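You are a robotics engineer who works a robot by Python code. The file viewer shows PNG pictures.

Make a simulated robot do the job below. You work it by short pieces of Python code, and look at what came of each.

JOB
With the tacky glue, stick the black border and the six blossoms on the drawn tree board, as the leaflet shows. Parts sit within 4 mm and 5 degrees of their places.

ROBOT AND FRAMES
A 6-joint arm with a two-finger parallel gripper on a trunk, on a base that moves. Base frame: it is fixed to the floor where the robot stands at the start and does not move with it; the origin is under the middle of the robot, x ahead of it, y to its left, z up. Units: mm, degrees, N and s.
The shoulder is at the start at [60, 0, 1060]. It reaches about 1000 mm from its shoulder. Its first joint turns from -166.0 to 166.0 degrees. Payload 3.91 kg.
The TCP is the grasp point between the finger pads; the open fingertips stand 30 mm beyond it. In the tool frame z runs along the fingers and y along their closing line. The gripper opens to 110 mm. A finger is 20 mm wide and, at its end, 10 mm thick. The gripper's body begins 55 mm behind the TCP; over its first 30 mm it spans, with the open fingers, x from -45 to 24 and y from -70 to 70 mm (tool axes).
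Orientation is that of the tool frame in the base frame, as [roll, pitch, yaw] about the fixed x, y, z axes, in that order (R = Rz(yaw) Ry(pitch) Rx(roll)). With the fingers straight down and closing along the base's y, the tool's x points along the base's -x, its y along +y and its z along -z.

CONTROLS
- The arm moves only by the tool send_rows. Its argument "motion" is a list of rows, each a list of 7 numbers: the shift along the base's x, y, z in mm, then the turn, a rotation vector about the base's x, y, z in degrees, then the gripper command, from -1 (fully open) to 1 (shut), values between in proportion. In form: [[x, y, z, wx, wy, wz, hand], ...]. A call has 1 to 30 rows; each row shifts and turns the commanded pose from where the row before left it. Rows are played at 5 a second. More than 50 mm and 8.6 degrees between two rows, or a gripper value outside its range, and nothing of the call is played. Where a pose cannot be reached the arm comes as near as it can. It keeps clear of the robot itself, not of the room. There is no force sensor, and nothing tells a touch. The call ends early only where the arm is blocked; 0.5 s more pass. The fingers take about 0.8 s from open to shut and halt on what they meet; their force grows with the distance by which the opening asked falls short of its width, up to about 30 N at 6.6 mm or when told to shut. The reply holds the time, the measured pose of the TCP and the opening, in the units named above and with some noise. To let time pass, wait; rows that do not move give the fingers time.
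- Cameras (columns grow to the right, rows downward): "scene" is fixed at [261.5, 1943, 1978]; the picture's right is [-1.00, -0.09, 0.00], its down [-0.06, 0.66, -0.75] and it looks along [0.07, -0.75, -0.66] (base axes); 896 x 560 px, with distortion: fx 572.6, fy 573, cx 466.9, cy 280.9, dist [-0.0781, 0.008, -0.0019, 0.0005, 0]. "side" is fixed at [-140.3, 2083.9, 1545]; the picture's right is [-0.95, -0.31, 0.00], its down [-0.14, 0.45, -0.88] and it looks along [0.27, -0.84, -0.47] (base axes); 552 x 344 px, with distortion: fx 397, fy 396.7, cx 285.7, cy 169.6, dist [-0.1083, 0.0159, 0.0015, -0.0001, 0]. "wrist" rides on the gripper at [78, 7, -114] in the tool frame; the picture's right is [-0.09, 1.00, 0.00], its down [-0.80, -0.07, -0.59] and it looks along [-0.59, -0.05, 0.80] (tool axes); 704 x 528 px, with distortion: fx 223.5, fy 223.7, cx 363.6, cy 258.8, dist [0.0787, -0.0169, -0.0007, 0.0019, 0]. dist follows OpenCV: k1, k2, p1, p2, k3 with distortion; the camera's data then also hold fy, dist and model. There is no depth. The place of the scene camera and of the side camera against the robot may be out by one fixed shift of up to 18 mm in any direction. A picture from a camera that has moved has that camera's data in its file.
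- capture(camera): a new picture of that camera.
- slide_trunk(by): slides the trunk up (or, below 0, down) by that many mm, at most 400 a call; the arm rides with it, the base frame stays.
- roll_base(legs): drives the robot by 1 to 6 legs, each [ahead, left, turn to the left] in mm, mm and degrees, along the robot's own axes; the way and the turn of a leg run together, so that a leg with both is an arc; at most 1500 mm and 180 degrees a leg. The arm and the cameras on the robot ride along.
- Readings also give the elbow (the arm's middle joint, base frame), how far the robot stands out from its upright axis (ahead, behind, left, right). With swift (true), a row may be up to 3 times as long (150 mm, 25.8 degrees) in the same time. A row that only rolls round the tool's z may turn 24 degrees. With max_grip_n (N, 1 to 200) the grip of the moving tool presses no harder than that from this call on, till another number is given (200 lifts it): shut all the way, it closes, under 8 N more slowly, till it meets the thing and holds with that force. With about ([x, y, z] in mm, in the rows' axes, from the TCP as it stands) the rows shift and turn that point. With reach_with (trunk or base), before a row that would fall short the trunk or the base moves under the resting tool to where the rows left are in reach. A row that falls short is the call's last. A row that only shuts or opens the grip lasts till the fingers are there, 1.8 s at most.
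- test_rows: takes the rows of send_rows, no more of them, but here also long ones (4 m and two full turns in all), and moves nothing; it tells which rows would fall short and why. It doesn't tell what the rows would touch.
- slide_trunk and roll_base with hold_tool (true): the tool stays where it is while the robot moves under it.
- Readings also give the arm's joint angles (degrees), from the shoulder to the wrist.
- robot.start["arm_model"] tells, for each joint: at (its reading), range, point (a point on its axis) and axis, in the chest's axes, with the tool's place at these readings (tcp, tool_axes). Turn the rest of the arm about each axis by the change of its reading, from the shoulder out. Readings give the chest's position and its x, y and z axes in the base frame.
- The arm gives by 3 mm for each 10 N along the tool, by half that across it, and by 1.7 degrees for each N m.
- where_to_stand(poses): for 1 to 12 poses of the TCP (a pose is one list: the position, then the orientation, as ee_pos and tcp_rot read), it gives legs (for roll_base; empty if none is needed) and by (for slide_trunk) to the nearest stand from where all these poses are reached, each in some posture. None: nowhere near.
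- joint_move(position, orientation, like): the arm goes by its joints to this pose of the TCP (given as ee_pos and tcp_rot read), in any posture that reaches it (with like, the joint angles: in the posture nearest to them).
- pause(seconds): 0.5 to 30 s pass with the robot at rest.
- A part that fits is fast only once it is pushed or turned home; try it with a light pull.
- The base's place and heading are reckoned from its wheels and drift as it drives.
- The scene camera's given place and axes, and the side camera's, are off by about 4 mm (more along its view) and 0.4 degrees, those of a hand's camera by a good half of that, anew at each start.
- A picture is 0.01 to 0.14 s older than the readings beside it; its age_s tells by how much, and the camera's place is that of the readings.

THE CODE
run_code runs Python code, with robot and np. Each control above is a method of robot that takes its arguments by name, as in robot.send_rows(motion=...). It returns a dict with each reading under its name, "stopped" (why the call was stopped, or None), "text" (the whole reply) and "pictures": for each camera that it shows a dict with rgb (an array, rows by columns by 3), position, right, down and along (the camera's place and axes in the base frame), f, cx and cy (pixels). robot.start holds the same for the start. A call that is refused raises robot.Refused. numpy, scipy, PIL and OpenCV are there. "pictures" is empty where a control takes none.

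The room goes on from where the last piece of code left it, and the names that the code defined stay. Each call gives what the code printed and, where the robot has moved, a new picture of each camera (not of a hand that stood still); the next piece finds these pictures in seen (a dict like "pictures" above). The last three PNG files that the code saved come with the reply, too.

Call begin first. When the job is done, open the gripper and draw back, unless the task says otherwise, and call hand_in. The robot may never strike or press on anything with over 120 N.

Request:
begin()

```text
The code runs in /workdir/runs/start0.
clock: 0.0
ee_pos: [462.3, -145.2, 1065.9]
tcp_rot: [180.0, -0.1, -180.0]
width: 110.2
joint angles: [11.1, 22.8, 0.0, 93.3, 0.0, 63.9, -11.1]
elbow: [178.1, -24.3, 1477.7]
trunk travel left (down, up): [-475.0, 65.0]
robot x, y, heading: [0.8, -0.2, 0.4]
stands out: [523.0, 280.0, 280.0, 280.0]
chest position: [1.5, -0.3, 1060.7]
chest axes: [[1.0, 0.0, -0.0008], [0.0, 1.0, 0.0003], [0.0008, -0.0003, 1.0]]
at 0 s; pictures: scene, wrist, side
```

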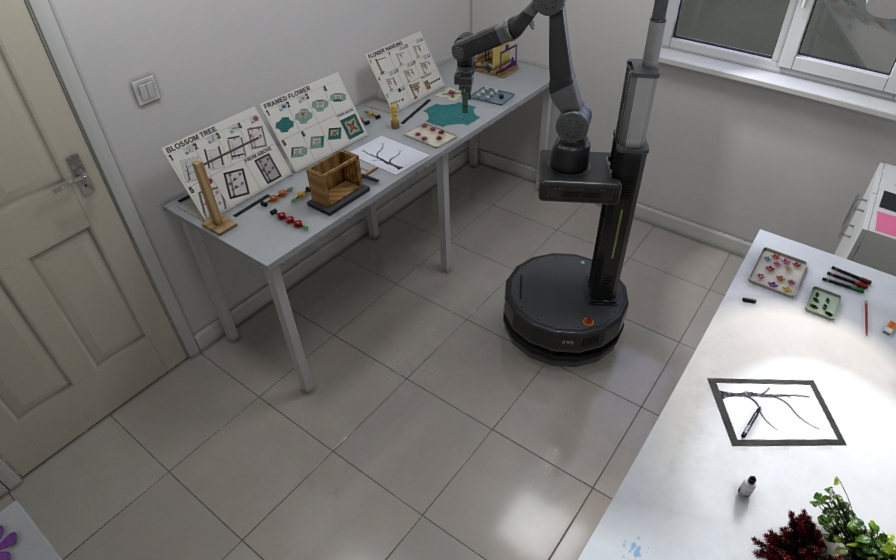

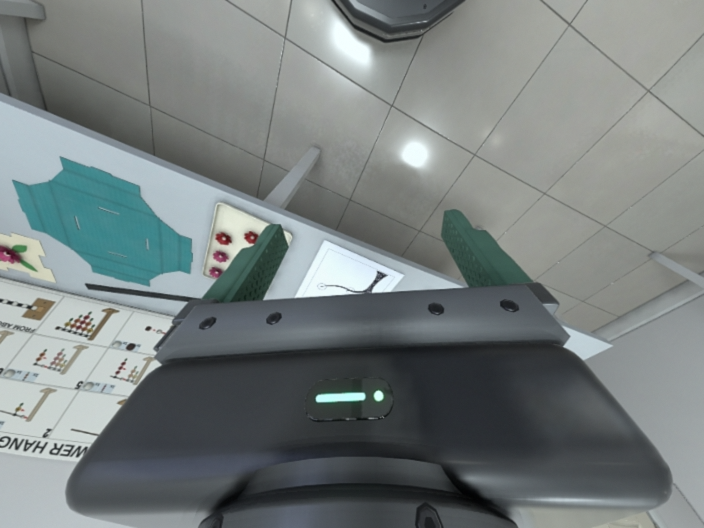

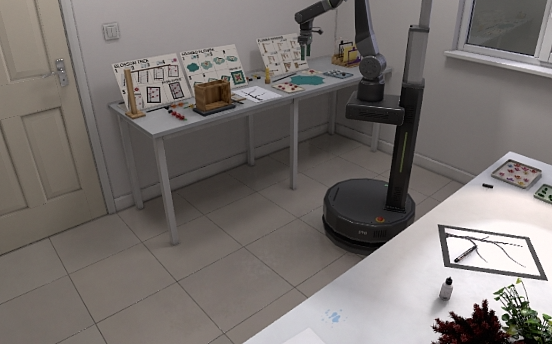

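```python
import numpy as np, cv2
from PIL import Image
print(robot.start.keys())
print(robot.start['arm_model'])
for k,v in robot.start['pictures'].items():
    print(k,{a:b for a,b in v.items() if a!='rgb'})
im=robot.start['pictures']['scene']['rgb']
Image.fromarray(im[20:280,150:560]).resize((1640,1040),Image.LANCZOS).save('a.png')
print([m for m in dir(robot) if not m.startswith('_')])
```

```text
dict_keys(['stopped', 'text', 'clock', 'ee_pos', 'tcp_rot', 'width', 'joint angles', 'elbow', 'trunk travel left (down, up)', 'robot x, y, heading', 'stands out', 'chest position', 'chest axes', 'pictures', 'arm_model'])
{'at': [11.07, 22.81, 0.0, 93.28, 0.0, 63.91, -11.07], 'range': [[-164.0, 164.0], [-84.0, 118.0], [0.0, 0.0], [2.0, 152.0], [-164.0, 164.0], [-115.0, 115.0], [-172.0, 172.0]], 'point': [[59.3, 0.3, -179.8], [59.2, 0.4, 0.2], [108.2, -9.2, 119.1], [177.2, -22.7, 416.0], [257.3, -38.3, 320.5], [460.6, -144.5, 213.0], [460.7, -144.5, 143.0]], 'axis': [[0.0008, -0.0003, -1.0], [0.192, 0.9814, -0.0002], [0.0, 0.0, 0.0], [0.192, 0.9814, -0.0002], [0.8817, -0.1726, -0.4391], [0.192, 0.9814, -0.0002], [0.0007, -0.0004, -1.0]], 'slides': [False, False, False, False, False, False, False], 'tcp': [460.8, -144.5, 8.0], 'tool_axes': [[-1.0, 0.0, -0.0007], [0.0, 1.0, -0.0004], [0.0007, -0.0004, -1.0]]}
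scene {'position': array([ 261.5, 1943. , 1978. ]), 'right': array([-0.9958, -0.0919,  0.    ]), 'down': array([-0.0605,  0.6558, -0.7525]), 'along': array([ 0.0692, -0.7493, -0.6586]), 'f': 572.6, 'cx': 466.9, 'cy': 280.9, 'fy': 573.0, 'dist': array([-0.0781,  0.008 , -0.0019,  0.0005,  0.    ]), 'model': 'radial', 'age_s': 0.038}
wrist {'position': array([ 384.9, -138.6, 1181. ]), 'right': array([ 0.0882,  0.9961, -0.    ]), 'down': array([ 0.801 , -0.0709,  0.5944]), 'along': array([ 0.5921, -0.0524, -0.8041]), 'f': 223.5, 'cx': 363.6, 'cy': 258.8, 'fy': 223.7, 'dist': array([ 0.0787, -0.0169, -0.0007,  0.0019,  0.    ]), 'model': 'radial', 'age_s': 0.043}
side {'position': array([-140.3, 2083.9, 1545. ]), 'right': array([-0.9515, -0.3077,  0.    ]), 'down': array([-0.1444,  0.4467, -0.883 ]), 'along': array([ 0.2717, -0.8401, -0.4695]), 'f': 397.0, 'cx': 285.7, 'cy': 169.6, 'fy': 396.7, 'dist': array([-1.083e-01,  1.590e-02,  1.500e-03, -1.000e-04,  0.000e+00]), 'model': 'radial', 'age_s': 0.045}
['Refused', 'start']
at 0 s; pictures: a.png
```

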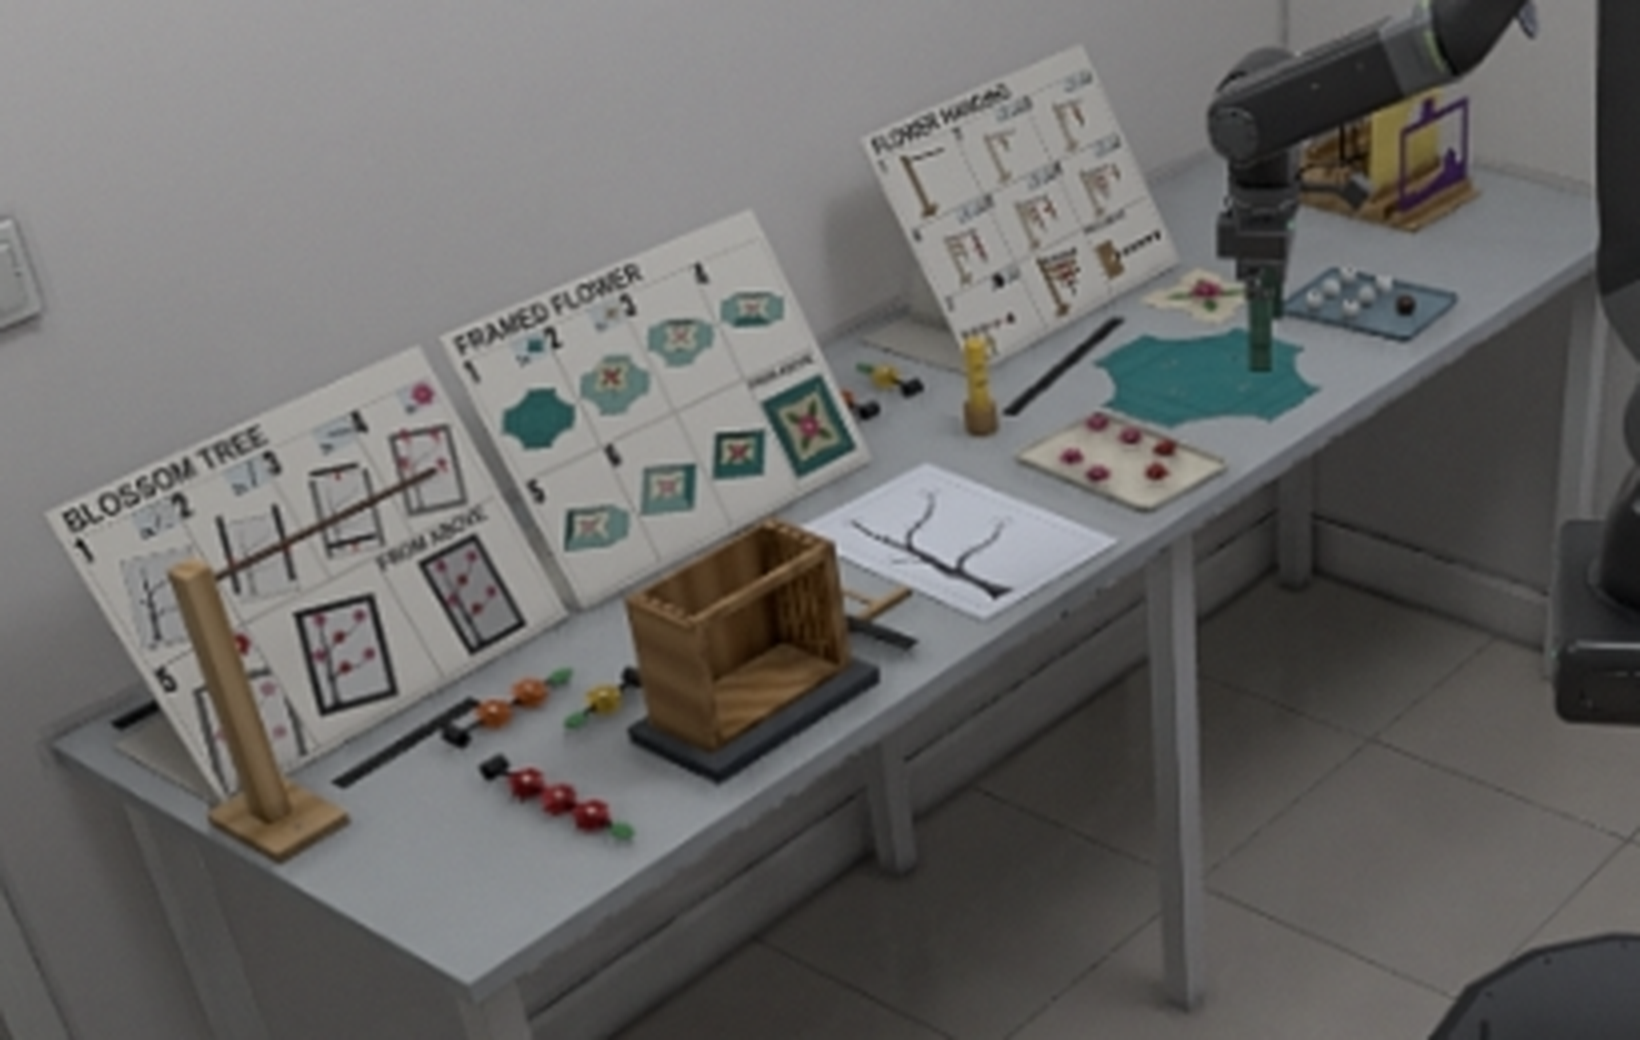

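```python
from scipy.spatial.transform import Rotation as Rot
import time, pickle
def K(c): return np.array([[c['f'],0,c['cx']],[0,c.get('fy',c['f']),c['cy']],[0,0,1.]])
def Rc(c):
    M=np.array([c['right'],c['down'],c['along']],float).T
    u,s,vt=np.linalg.svd(M); return u@vt
def ray(c,uv):
    p=cv2.undistortPointsIter(np.array(uv,float).reshape(-1,1,2),K(c),np.array(c['dist'],float),None,None,(cv2.TERM_CRITERIA_COUNT|cv2.TERM_CRITERIA_EPS,50,1e-9)).reshape(-1,2)
    d=np.c_[p,np.ones(len(p))]@Rc(c).T
    return d/np.linalg.norm(d,axis=1,keepdims=True)
def onz(c,uv,z):
    d=ray(c,uv); t=(z-c['position'][2])/d[:,2]
    r=c['position']+d*t[:,None]
    return r[0] if np.ndim(uv)==1 else r
def proj(c,P):
    P=np.atleast_2d(np.array(P,float)); q=(P-c['position'])@Rc(c)
    x=q[:,0]/q[:,2];y=q[:,1]/q[:,2];r2=x*x+y*y
    k1,k2,p1,p2,k3=c['dist']; f=1+k1*r2+k2*r2*r2+k3*r2**3
    xd=x*f+2*p1*x*y+p2*(r2+2*x*x); yd=y*f+p1*(r2+2*y*y)+2*p2*x*y
    out=np.c_[xd*c['f']+c['cx'],yd*c['fy']+c['cy']]
    out[(q[:,2]<=0)|(r2>4.2)]=-1000
    return out
def tri(obs):
    A=np.zeros((3,3));b=np.zeros(3)
    for c,uv in obs:
        d=ray(c,uv)[0];M=np.eye(3)-np.outer(d,d);A+=M;b+=M@c['position']
    p=np.linalg.solve(A,b)
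    return p,[np.round(proj(c,p)[0]-uv,1) for c,uv in obs]
S=robot.start['pictures']
np.set_printoptions(precision=1,suppress=True)
def sc(u,v): return [150+(u+.5)/4-.5,20+(v+.5)/4-.5]
print(tri([(S['scene'],sc(1115,540)),(S['wrist'],[324,240])]))
print(tri([(S['scene'],sc(985,617)),(S['wrist'],[404,275])]))
print(tri([(S['scene'],sc(472,988)),(S['wrist'],[612,346])]))
print(tri([(S['scene'],sc(1225,465)),(S['wrist'],[218,203])]))
print('floor',onz(S['scene'],sc(1185,1005),0))
```

```text
(array([ 631.8, -246.7,  764.9]), [array([-0.2, -0.2]), array([ 0. , -0.5])])
(array([742.3, -72.3, 768.1]), [array([-0.5, -0.5]), array([ 0.1, -1.2])])
(array([1071.5,  537.8,  758.7]), [array([-1.5, -1.6]), array([-0. , -2.6])])
(array([ 532.9, -429.5,  765.7]), [array([-0.4, -0.2]), array([-0.2, -1.1])])
floor [ 588.8 -378.2    0. ]
at 0 s; pictures: none, as the robot has not moved
```

```python
def ortho(c,x0,x1,y0,y1,z,s=1.0,grid=100,interp=cv2.INTER_CUBIC):
    # picture up=+x, right=-y
    xs=np.arange(x1,x0,-1/s); ys=np.arange(y1,y0,-1/s)
    X,Y=np.meshgrid(xs,ys,indexing='ij')
    uv=proj(c,np.c_[X.ravel(),Y.ravel(),np.full(X.size,z)]).astype(np.float32)
    im=cv2.remap(c['rgb'],uv[:,0].reshape(X.shape),uv[:,1].reshape(X.shape),interp)
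    im=np.ascontiguousarray(im)
    if grid:
        for x in np.arange(np.ceil(x0/grid)*grid,x1,grid):
            r=int((x1-x)*s); cv2.line(im,(0,r),(im.shape[1],r),(255,255,0),1); cv2.putText(im,str(int(x)),(2,r-2),0,0.45,(255,0,0),1)
        for y in np.arange(np.ceil(y0/grid)*grid,y1,grid):
            r=int((y1-y)*s); cv2.line(im,(r,0),(r,im.shape[0]),(255,255,0),1); cv2.putText(im,str(int(y)),(r+2,12),0,0.45,(255,0,0),1)
    return im
def save(im,n): Image.fromarray(im).save(n)
save(ortho(S['scene'],-200,1700,-1600,800,763,0.6),'a.png')
```

```text
at 0 s; pictures: a.png
```

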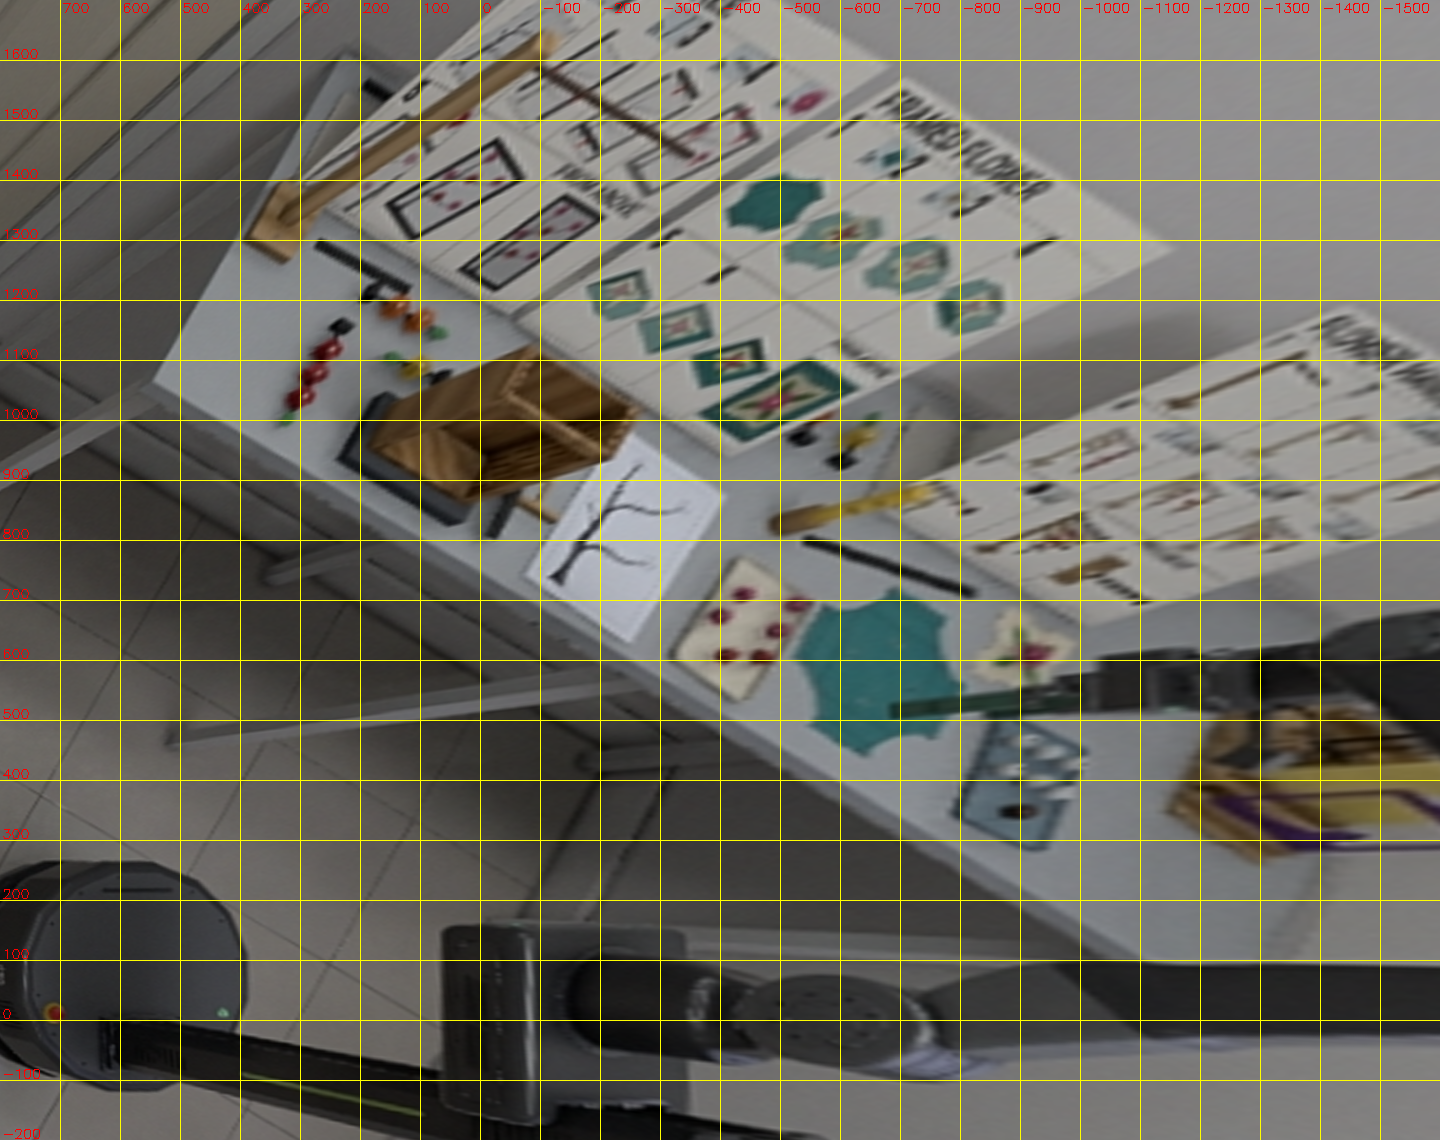

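```python
TH=np.radians(-30.3)
RT=Rot.from_euler('z',TH).as_matrix()   # table frame -> base frame
def toT(p): return np.array(p,float)@RT
def toB(p): return np.array(p,float)@RT.T
def camT(c):
    d=dict(c)
    for k in ['position','right','down','along']: d[k]=toT(c[k])
    return d
last=robot.start
def upd(r):
    global last
    if 'ee_pos' in r: last=r
    if r.get('stopped'): print('STOPPED',r['stopped'])
    return r
def pose():
    return toT(last['ee_pos']), RT.T@Rot.from_euler('xyz',last['tcp_rot'],degrees=True).as_matrix()
def basepose():
    x,y,h=last['robot x, y, heading']; p=toT([x,y,0]); return p[0],p[1],h-np.degrees(TH)
def drive(u,v,h=0):
    bu,bv,bh=basepose(); a=np.radians(bh)
    d=np.array([u-bu,v-bv]); l=[d[0]*np.cos(a)+d[1]*np.sin(a),-d[0]*np.sin(a)+d[1]*np.cos(a)]
    legs=[[float(l[0]),float(l[1]),0]]
    if abs(h-bh)>1: legs.append([0,0,float(h-bh)])
    r=upd(robot.roll_base(legs=legs)); print('base',np.array(basepose())); return r
r=upd(robot.roll_base(legs=[[0,0,-30.7]]))
print(r['text'])
r=drive(260,500)
print(r['text'])
```

```text
clock: 2.0
ee_pos: [314.3, -369.2, 1067.0]
tcp_rot: [179.9, -0.1, 148.0]
width: 110.2
joint angles: [11.0, 22.9, 0.0, 93.2, 0.0, 64.0, -11.1]
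elbow: [139.8, -113.0, 1473.8]
trunk travel left (down, up): [-475.0, 65.0]
robot x, y, heading: [0.2, -2.9, -31.8]
stands out: [524.0, 280.0, 280.0, 280.0]
chest position: [1.2, -0.6, 1060.7]
chest axes: [[0.8478, -0.5304, -0.0008], [0.5304, 0.8478, 0.0003], [0.0005, -0.0007, 1.0]]
base [261.7 511.9  -1.5]
clock: 5.6
ee_pos: [802.6, -60.7, 1067.6]
tcp_rot: [-180.0, -0.1, 148.0]
width: 110.2
joint angles: [11.0, 22.9, 0.0, 93.2, 0.0, 64.0, -11.0]
elbow: [626.2, 192.3, 1475.5]
trunk travel left (down, up): [-475.0, 65.0]
robot x, y, heading: [484.2, 309.9, -31.8]
stands out: [524.0, 280.0, 280.0, 280.0]
chest position: [487.5, 306.2, 1060.3]
chest axes: [[0.8483, -0.5296, -0.001], [0.5296, 0.8483, 0.0001], [0.0008, -0.0006, 1.0]]
at 6 s; pictures: scene, wrist, side
```

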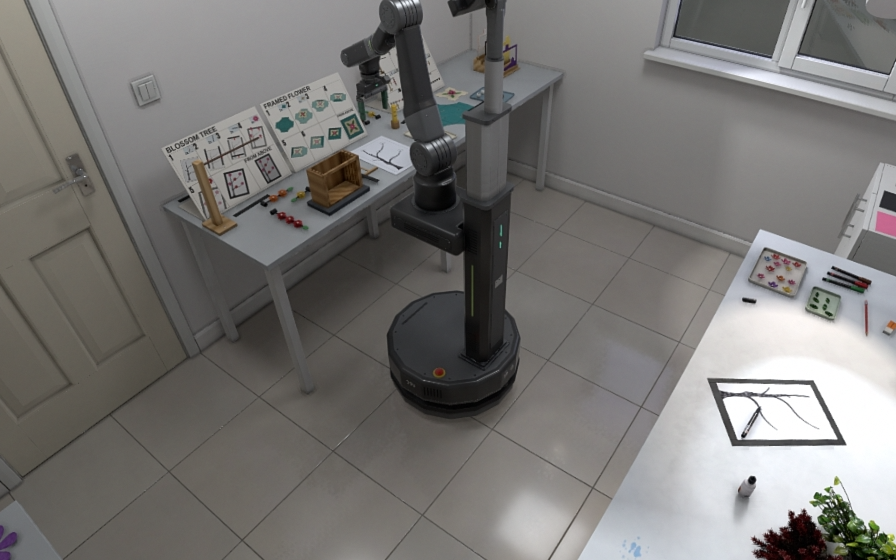

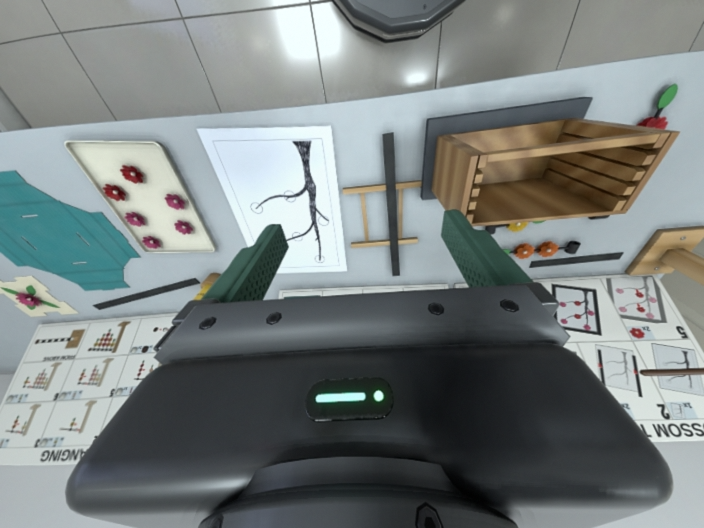

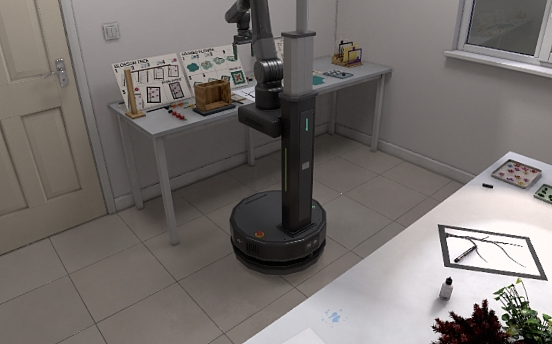

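```python
W=camT(seen['wrist']); SC=camT(S['scene'])
save(ortho(W,600,1300,-500,1100,763,1.0),'a.png')
save(ortho(SC,600,1350,-500,1100,763,1.0),'b.png')
SD=camT(S['side'])
im=S['side']['rgb']
Image.fromarray(im[20:150,100:370]).resize((1620,780),Image.LANCZOS).save('c.png')
```

```text
at 6 s; pictures: a.png, b.png, c.png
```

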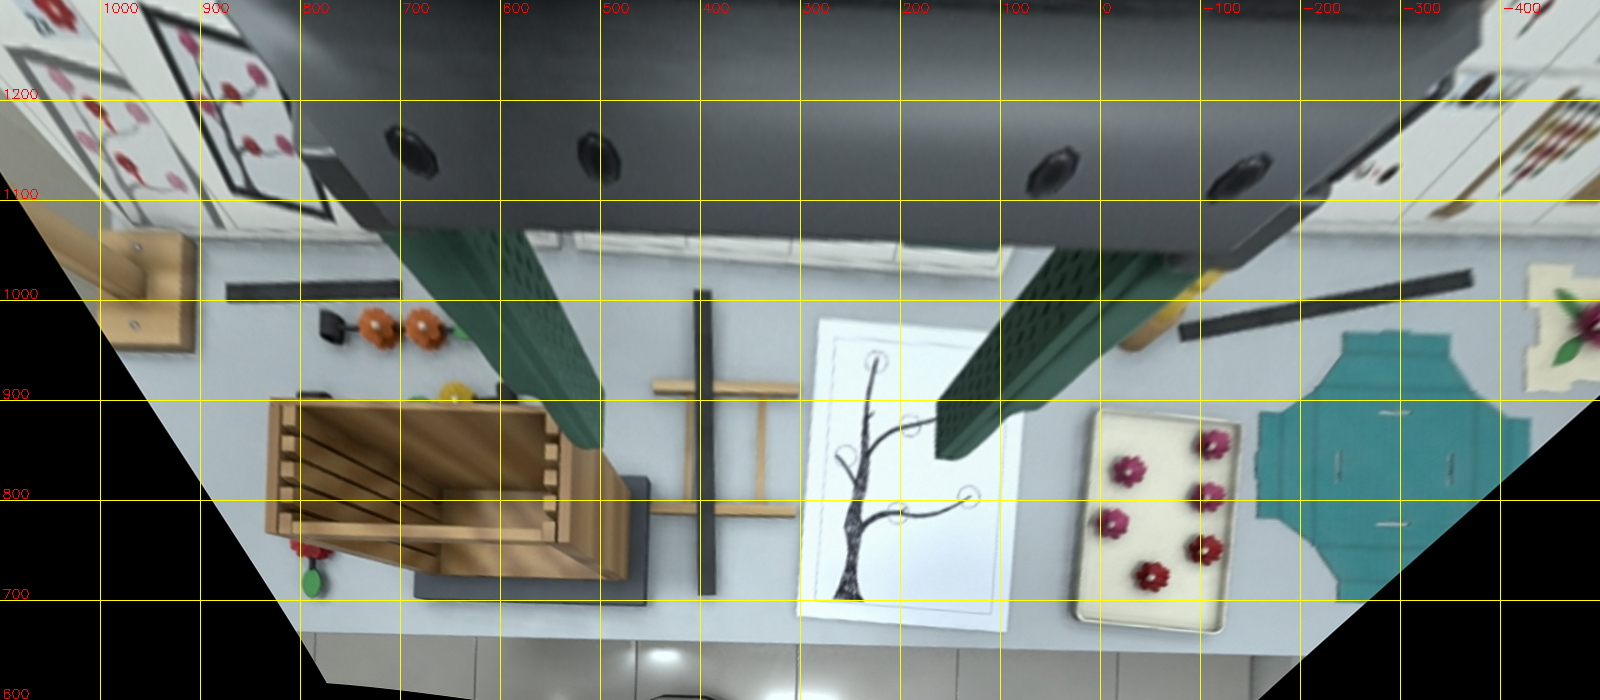

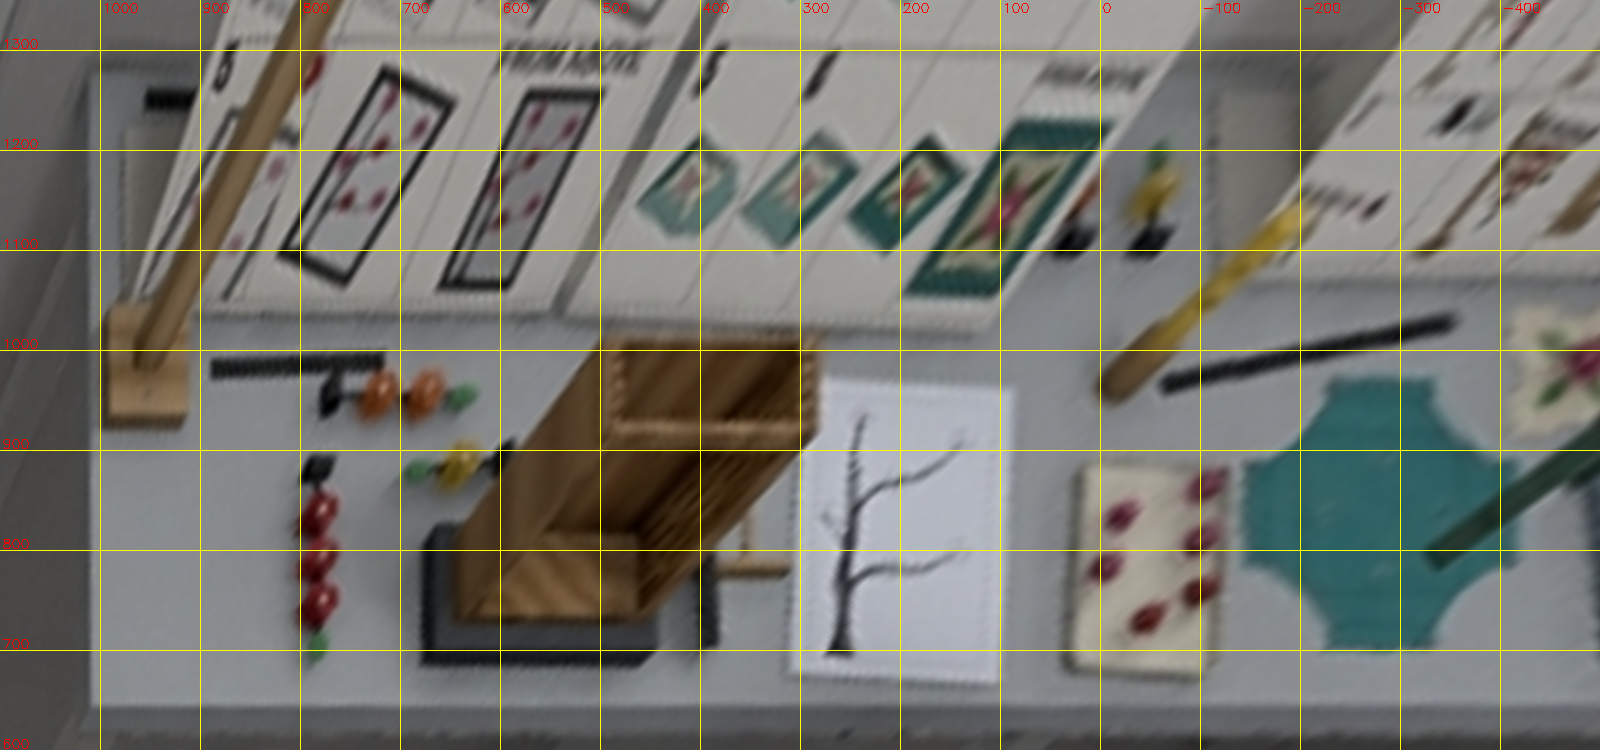

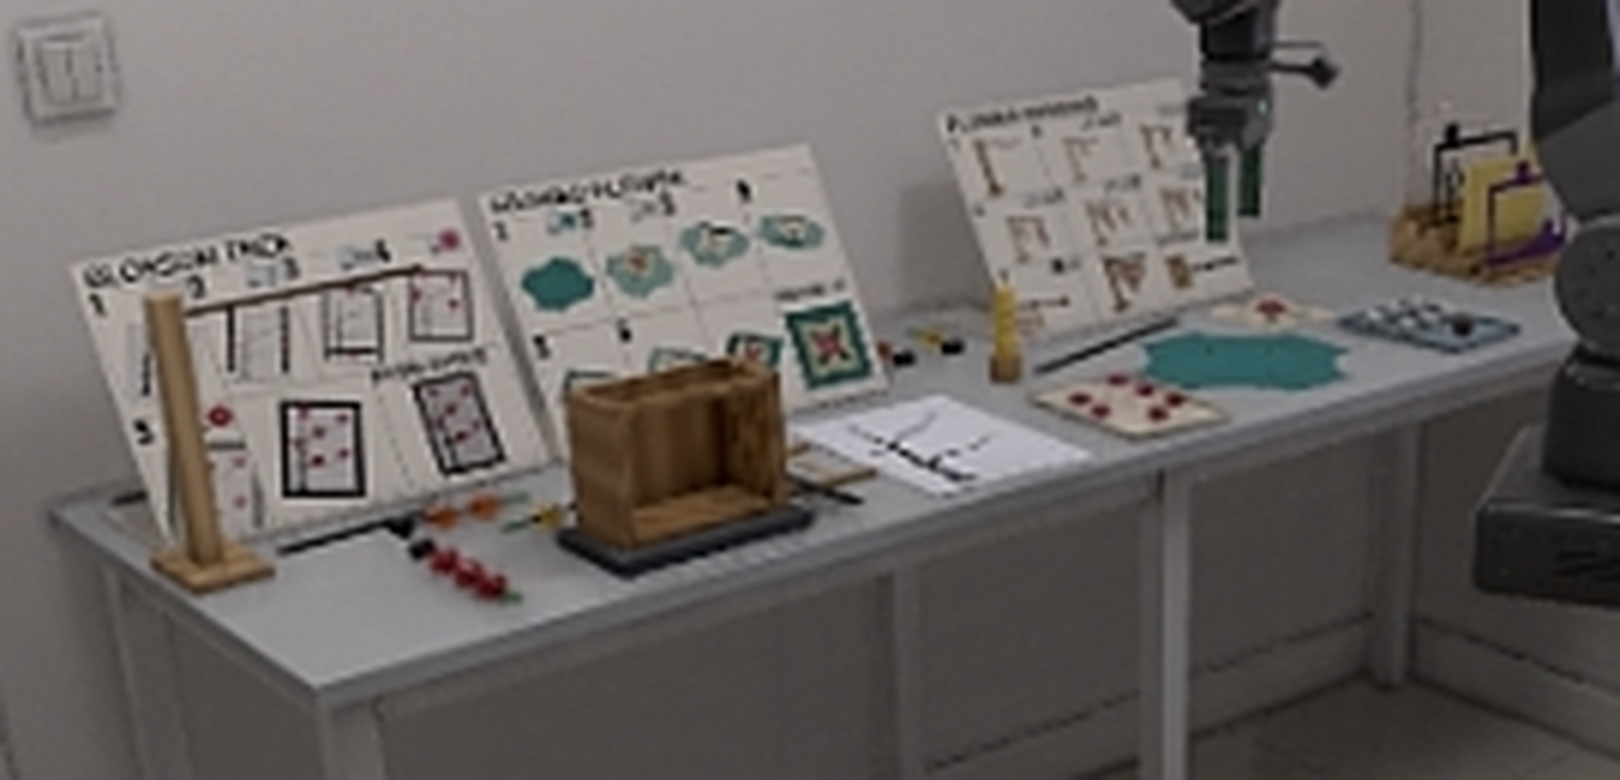

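```python
def sd(u,v): return [100+(u+.5)/6-.5,20+(v+.5)/6-.5]
for n,a,b in [('leaf TL',(45,512),(68,260)),('leaf TR',(420,346),(461,197)),('leaf BR',(570,612),(556,462)),('rod end',(436,469),(421,268)),('post top',(190,570),(162,297)),('ff TL',(441,337),(475,193)),('ff TR',(751,209),(808,146)),('box top',(700,620),(627,412)),('glue top',(977,340),(1003,287)),('table FL',(472,988),(322,690)),('table BL',(48,745),(48,512)),('strip4',(115,722),(115,500))]:
    print(n,tri([(SC,sc(*a)),(SD,sd(*b))]))
print('rod',tri([(SC,sc(436,469)),(W,[641,372])]))
print('box',tri([(SC,sc(700,620)),(W,[679,132])]))
def rotT(pitch=0,yaw=0,roll=0):
    # fingers down; pitch>0 tilts the fingers forward (+u); yaw about z
    R0=np.diag([-1,1,-1.])
    return Rot.from_euler('z',yaw,degrees=True).as_matrix()@Rot.from_euler('y',-pitch,degrees=True).as_matrix()@Rot.from_euler('x',roll,degrees=True).as_matrix()@R0
GR=[-1.0]
def mkrows(dp,dR,step=40,astep=7,grip=None,n=None):
    rv=Rot.from_matrix(dR).as_rotvec(degrees=True)
    if n is None: n=int(max(1,np.ceil(np.linalg.norm(dp)/step),np.ceil(np.linalg.norm(rv)/astep)))
    g=GR[0] if grip is None else grip
    return [[float(x) for x in np.r_[toB(dp)/n,toB(rv)/n,g]] for i in range(n)]
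def send(rows,**kw):
    for i in range(0,len(rows),30):
        r=upd(robot.send_rows(motion=rows[i:i+30],**kw))
        if r.get('stopped'): break
    return r
def show():
    p,R=pose(); print('t',last['clock'],'tcp',p,'z',np.round(R[:,2]*100,1),'yaw %.1f'%np.degrees(np.arctan2(-R[0,1],R[1,1])),'w',last['width'],'J',last['joint angles'])
def goto(p=None,R=None,step=40,astep=7,test=False,quiet=False,**kw):
    p0,R0=pose()
    p=p0 if p is None else np.array(p,float); R=R0 if R is None else R
    rows=mkrows(p-p0,R@R0.T,step,astep)
    if test:
        print(robot.test_rows(motion=rows[:30])['text']); return
    r=send(rows,**kw)
    if not quiet: show()
    return r
def cap(n='wrist'):
    r=robot.capture(camera=n); upd(r); return camT(r['pictures'][n])
show()
goto([800,700,1180],rotT(30),test=True)
```

```text
leaf TL (array([1117.1, 1001.7, 1059.2]), [array([ 0.4, -0.3]), array([-0.3,  0.2])])
leaf TR (array([1130.2,  586.2, 1050.8]), [array([ 0.8, -0.7]), array([-0.6,  0.3])])
leaf BR (array([997. , 577. , 793.7]), [array([ 0.5, -0.4]), array([-0.3,  0.2])])
rod end (array([ 936. ,  729.2, 1033.8]), [array([ 0.2, -0.1]), array([-0.1,  0.1])])
post top (array([ 932.6,  983. , 1051.9]), [array([ 0.3, -0.2]), array([-0.2,  0.1])])
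ff TL (array([1115.1,  574. , 1057. ]), [array([ 0.1, -0.1]), array([-0.1,  0.1])])
ff TR (array([1114.6,  156.4, 1049.6]), [array([ 0.3, -0.3]), array([-0.2,  0.2])])
box top (array([683.6, 665.6, 932.9]), [array([ 0.2, -0.2]), array([-0.2,  0.1])])
glue top (array([912.5,  37. , 904.8]), [array([-0.1,  0.1]), array([ 0.1, -0.1])])
table FL (array([ 618.8, 1018.3,  780.2]), [array([ 0.7, -0.6]), array([-0.5,  0.3])])
table BL (array([1232.7, 1030.3,  789.8]), [array([ 0.1, -0.1]), array([-0.1,  0. ])])
strip4 (array([1208.1,  969.8,  793.4]), [array([ 0.4, -0.3]), array([-0.3,  0.2])])
rod (array([ 998.1,  691.8, 1005.3]), [array([-0.7, -1.4]), array([-2.4, -4.7])])
box (array([715.4, 649.4, 919.1]), [array([-2. , -1.4]), array([-5. , -7.6])])
t 5.6 tcp [ 723.6  352.5 1067.6] z [  -0.2    0.  -100. ] yaw -1.7 w 110.2 J [11.0, 22.9, 0.0, 93.2, 0.0, 64.0, -11.0]
every row is in reach
at 6 s; pictures: scene, wrist, side
```

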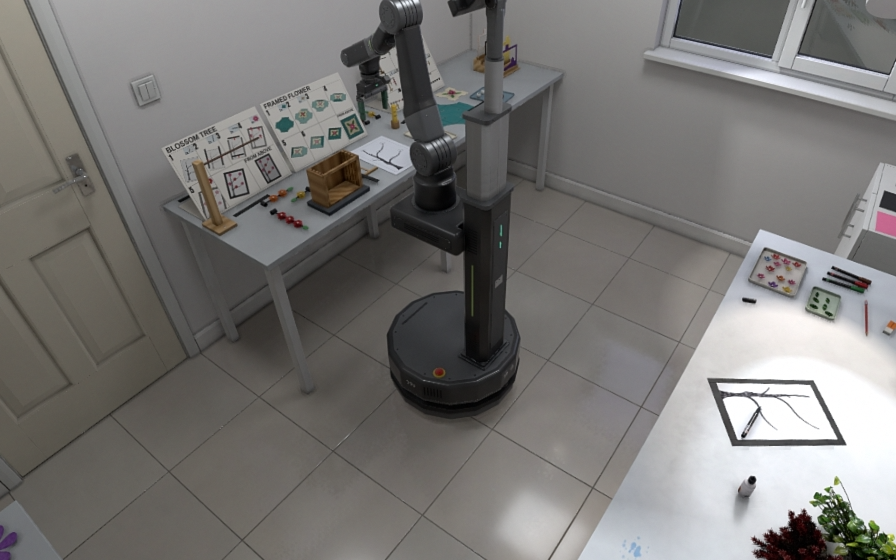

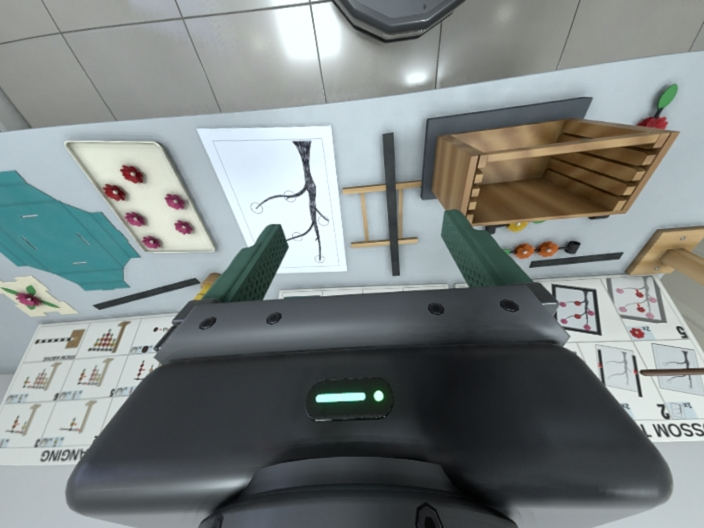

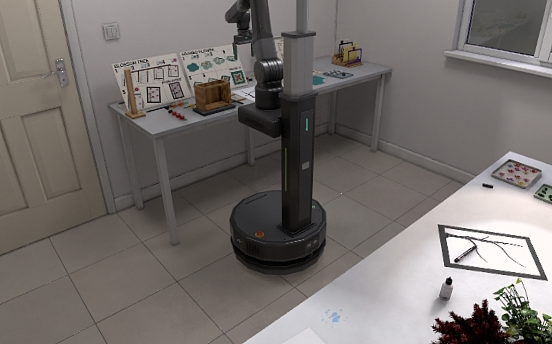

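```python
goto([800,650,1150],rotT(30))
goto([960,760,1110],rotT(50))
c=cap()
def rectplane(c,O,ex,ey,w,h,s):
    a=np.arange(0,w,1/s);b=np.arange(0,h,1/s)
    A,B=np.meshgrid(a,b)
    P=np.array(O)+A.reshape(-1,1)*np.array(ex)+B.reshape(-1,1)*np.array(ey)
    uv=proj(c,P).astype(np.float32)
    return cv2.remap(c['rgb'],uv[:,0].reshape(A.shape),uv[:,1].reshape(A.shape),cv2.INTER_CUBIC)
LEY=np.array([-130,0,-270.]);LEY/=np.linalg.norm(LEY)
save(rectplane(c,[1190,1000,1050],[0,-1,0],LEY,480,350,3),'a.png')
```

```text
t 8.4 tcp [ 796.8  649.6 1152.3] z [ 50.1  -0.8 -86.5] yaw -0.3 w 110.2 J [-31.4, 15.4, 0.0, 96.6, -21.6, 43.5, 42.4]
t 10.0 tcp [ 961.4  762.5 1105.5] z [ 76.5   0.7 -64.4] yaw 0.5 w 110.2 J [-32.3, 38.9, 0.0, 83.8, -64.4, 25.2, 82.7]
at 10 s; pictures: scene, wrist, side, a.png
```

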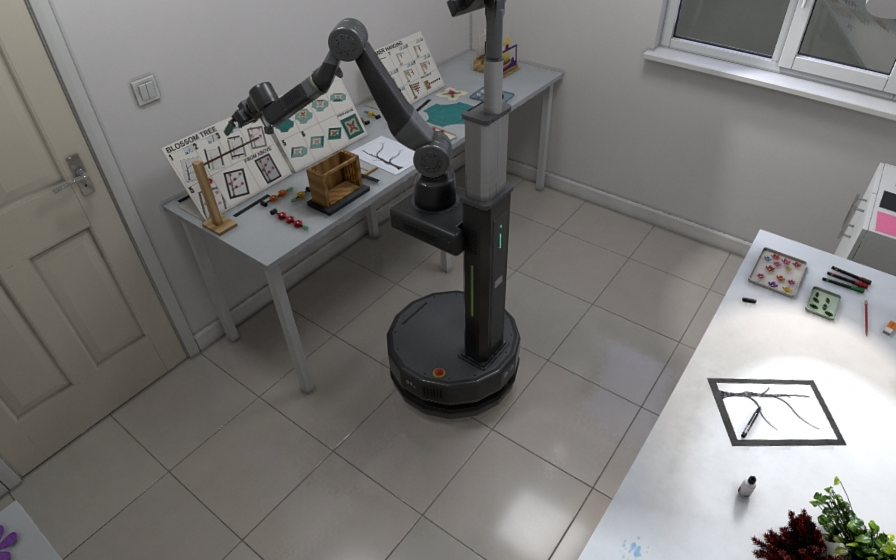

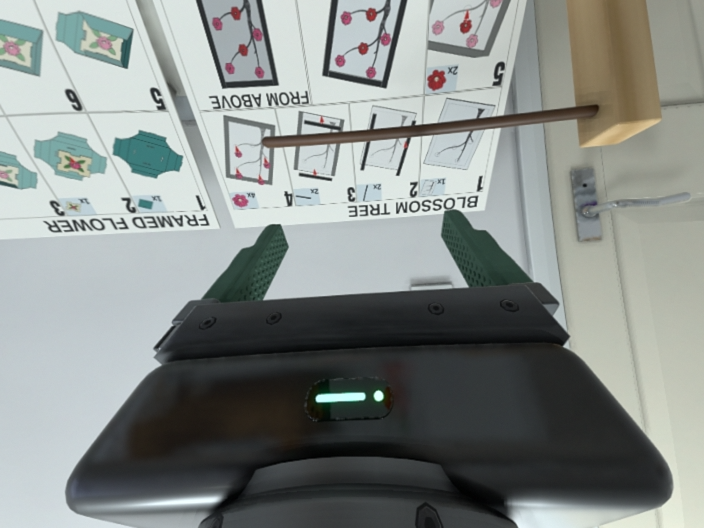

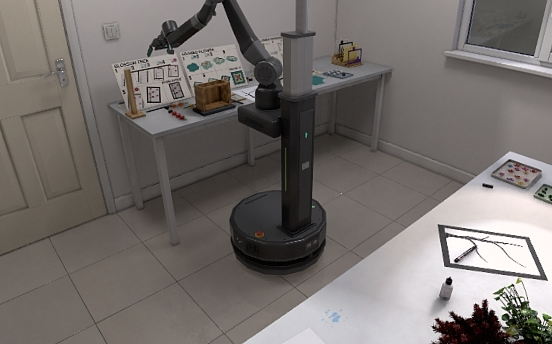

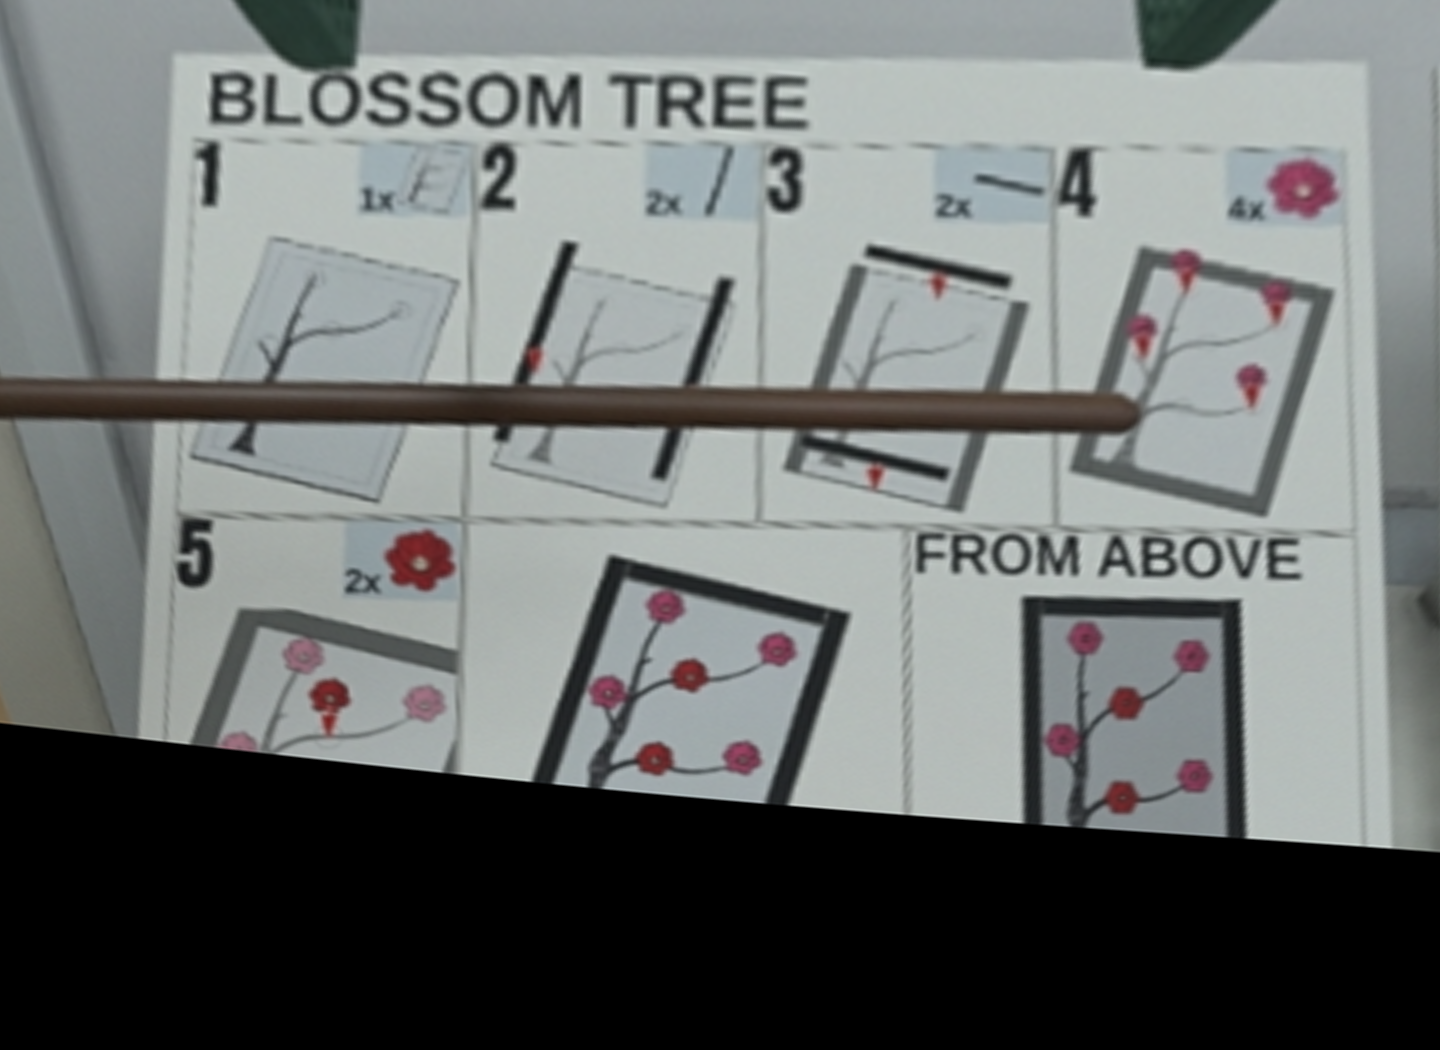

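```python
leaf1=c
goto([1010,730,1090],rotT(22))
c=cap(); leaf2=c
LEY=np.array([-135,0,-265.]);LEY/=np.linalg.norm(LEY)
save(rectplane(c,[1205,1000,1035],[0,-1,0],LEY,480,350,3),'a.png')
```

```text
t 11.4 tcp [1009.5  726.9 1091.1] z [ 37.5  -0.1 -92.7] yaw 0.1 w 110.2 J [-27.1, 49.1, 0.0, 50.5, -10.7, 60.8, 29.0]
at 11 s; pictures: scene, wrist, side, a.png
```

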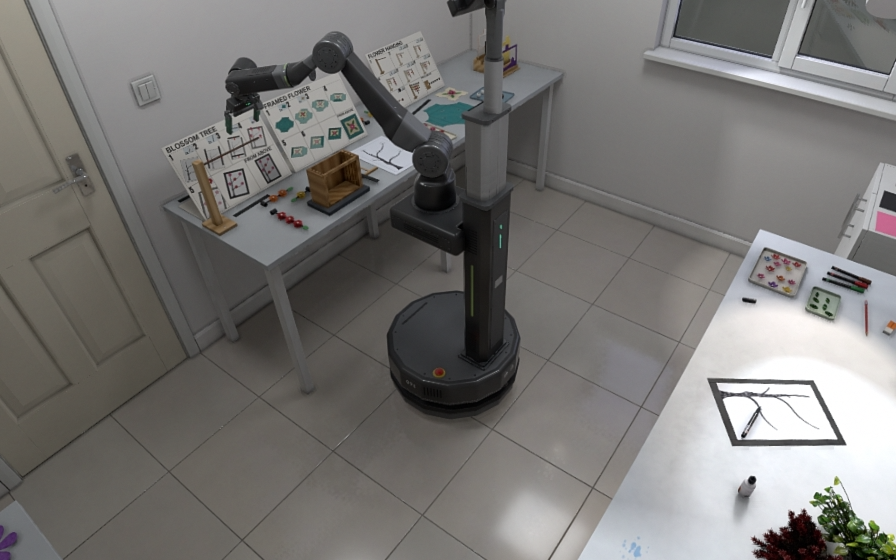

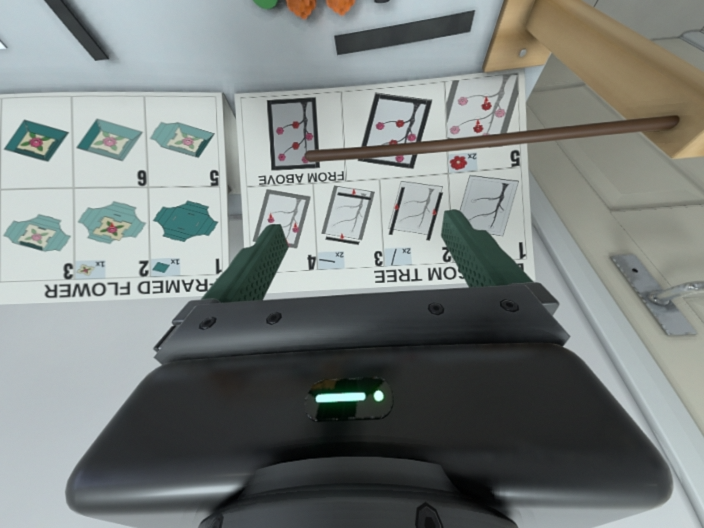

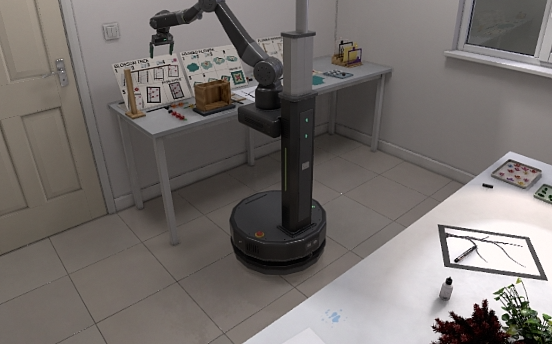

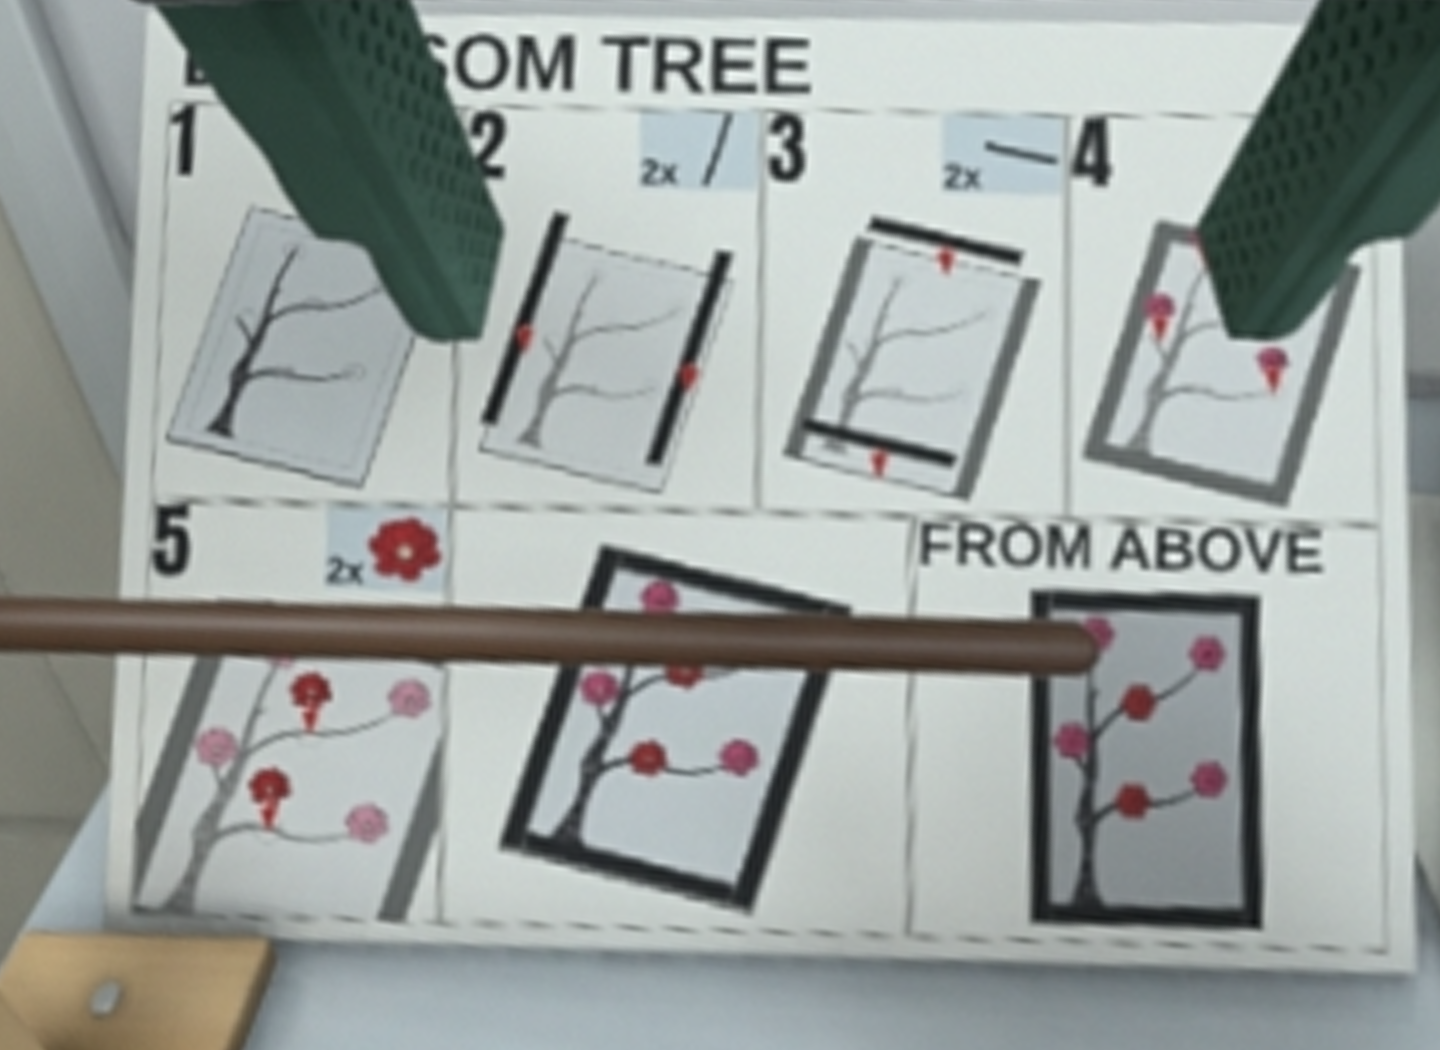

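```python
goto([800,560,1100],rotT(0))
drive(300,200)
show()
goto([900,200,980],rotT(0))
c=cap()
save(ortho(c,640,1100,-200,500,763,2.0),'a.png')
```

```text
t 13.7 tcp [ 797.4  560.5 1102.2] z [   0.3    0.2 -100. ] yaw -0.1 w 110.2 J [-15.7, 26.1, 0.0, 82.3, 0.0, 71.4, 14.2]
base [302.1 198.   -0.2]
t 16.2 tcp [ 834.9  263.4 1102.4] z [   0.3    0.  -100. ] yaw 1.3 w 110.2 J [-15.8, 26.1, 0.0, 82.2, 0.0, 71.5, 14.3]
t 17.5 tcp [899.9 202.1 980.5] z [  -0.4    0.3 -100. ] yaw 0.3 w 110.2 J [-7.5, 41.8, 0.0, 79.1, 0.2, 59.3, 6.8]
at 17 s; pictures: scene, wrist, side, a.png
```

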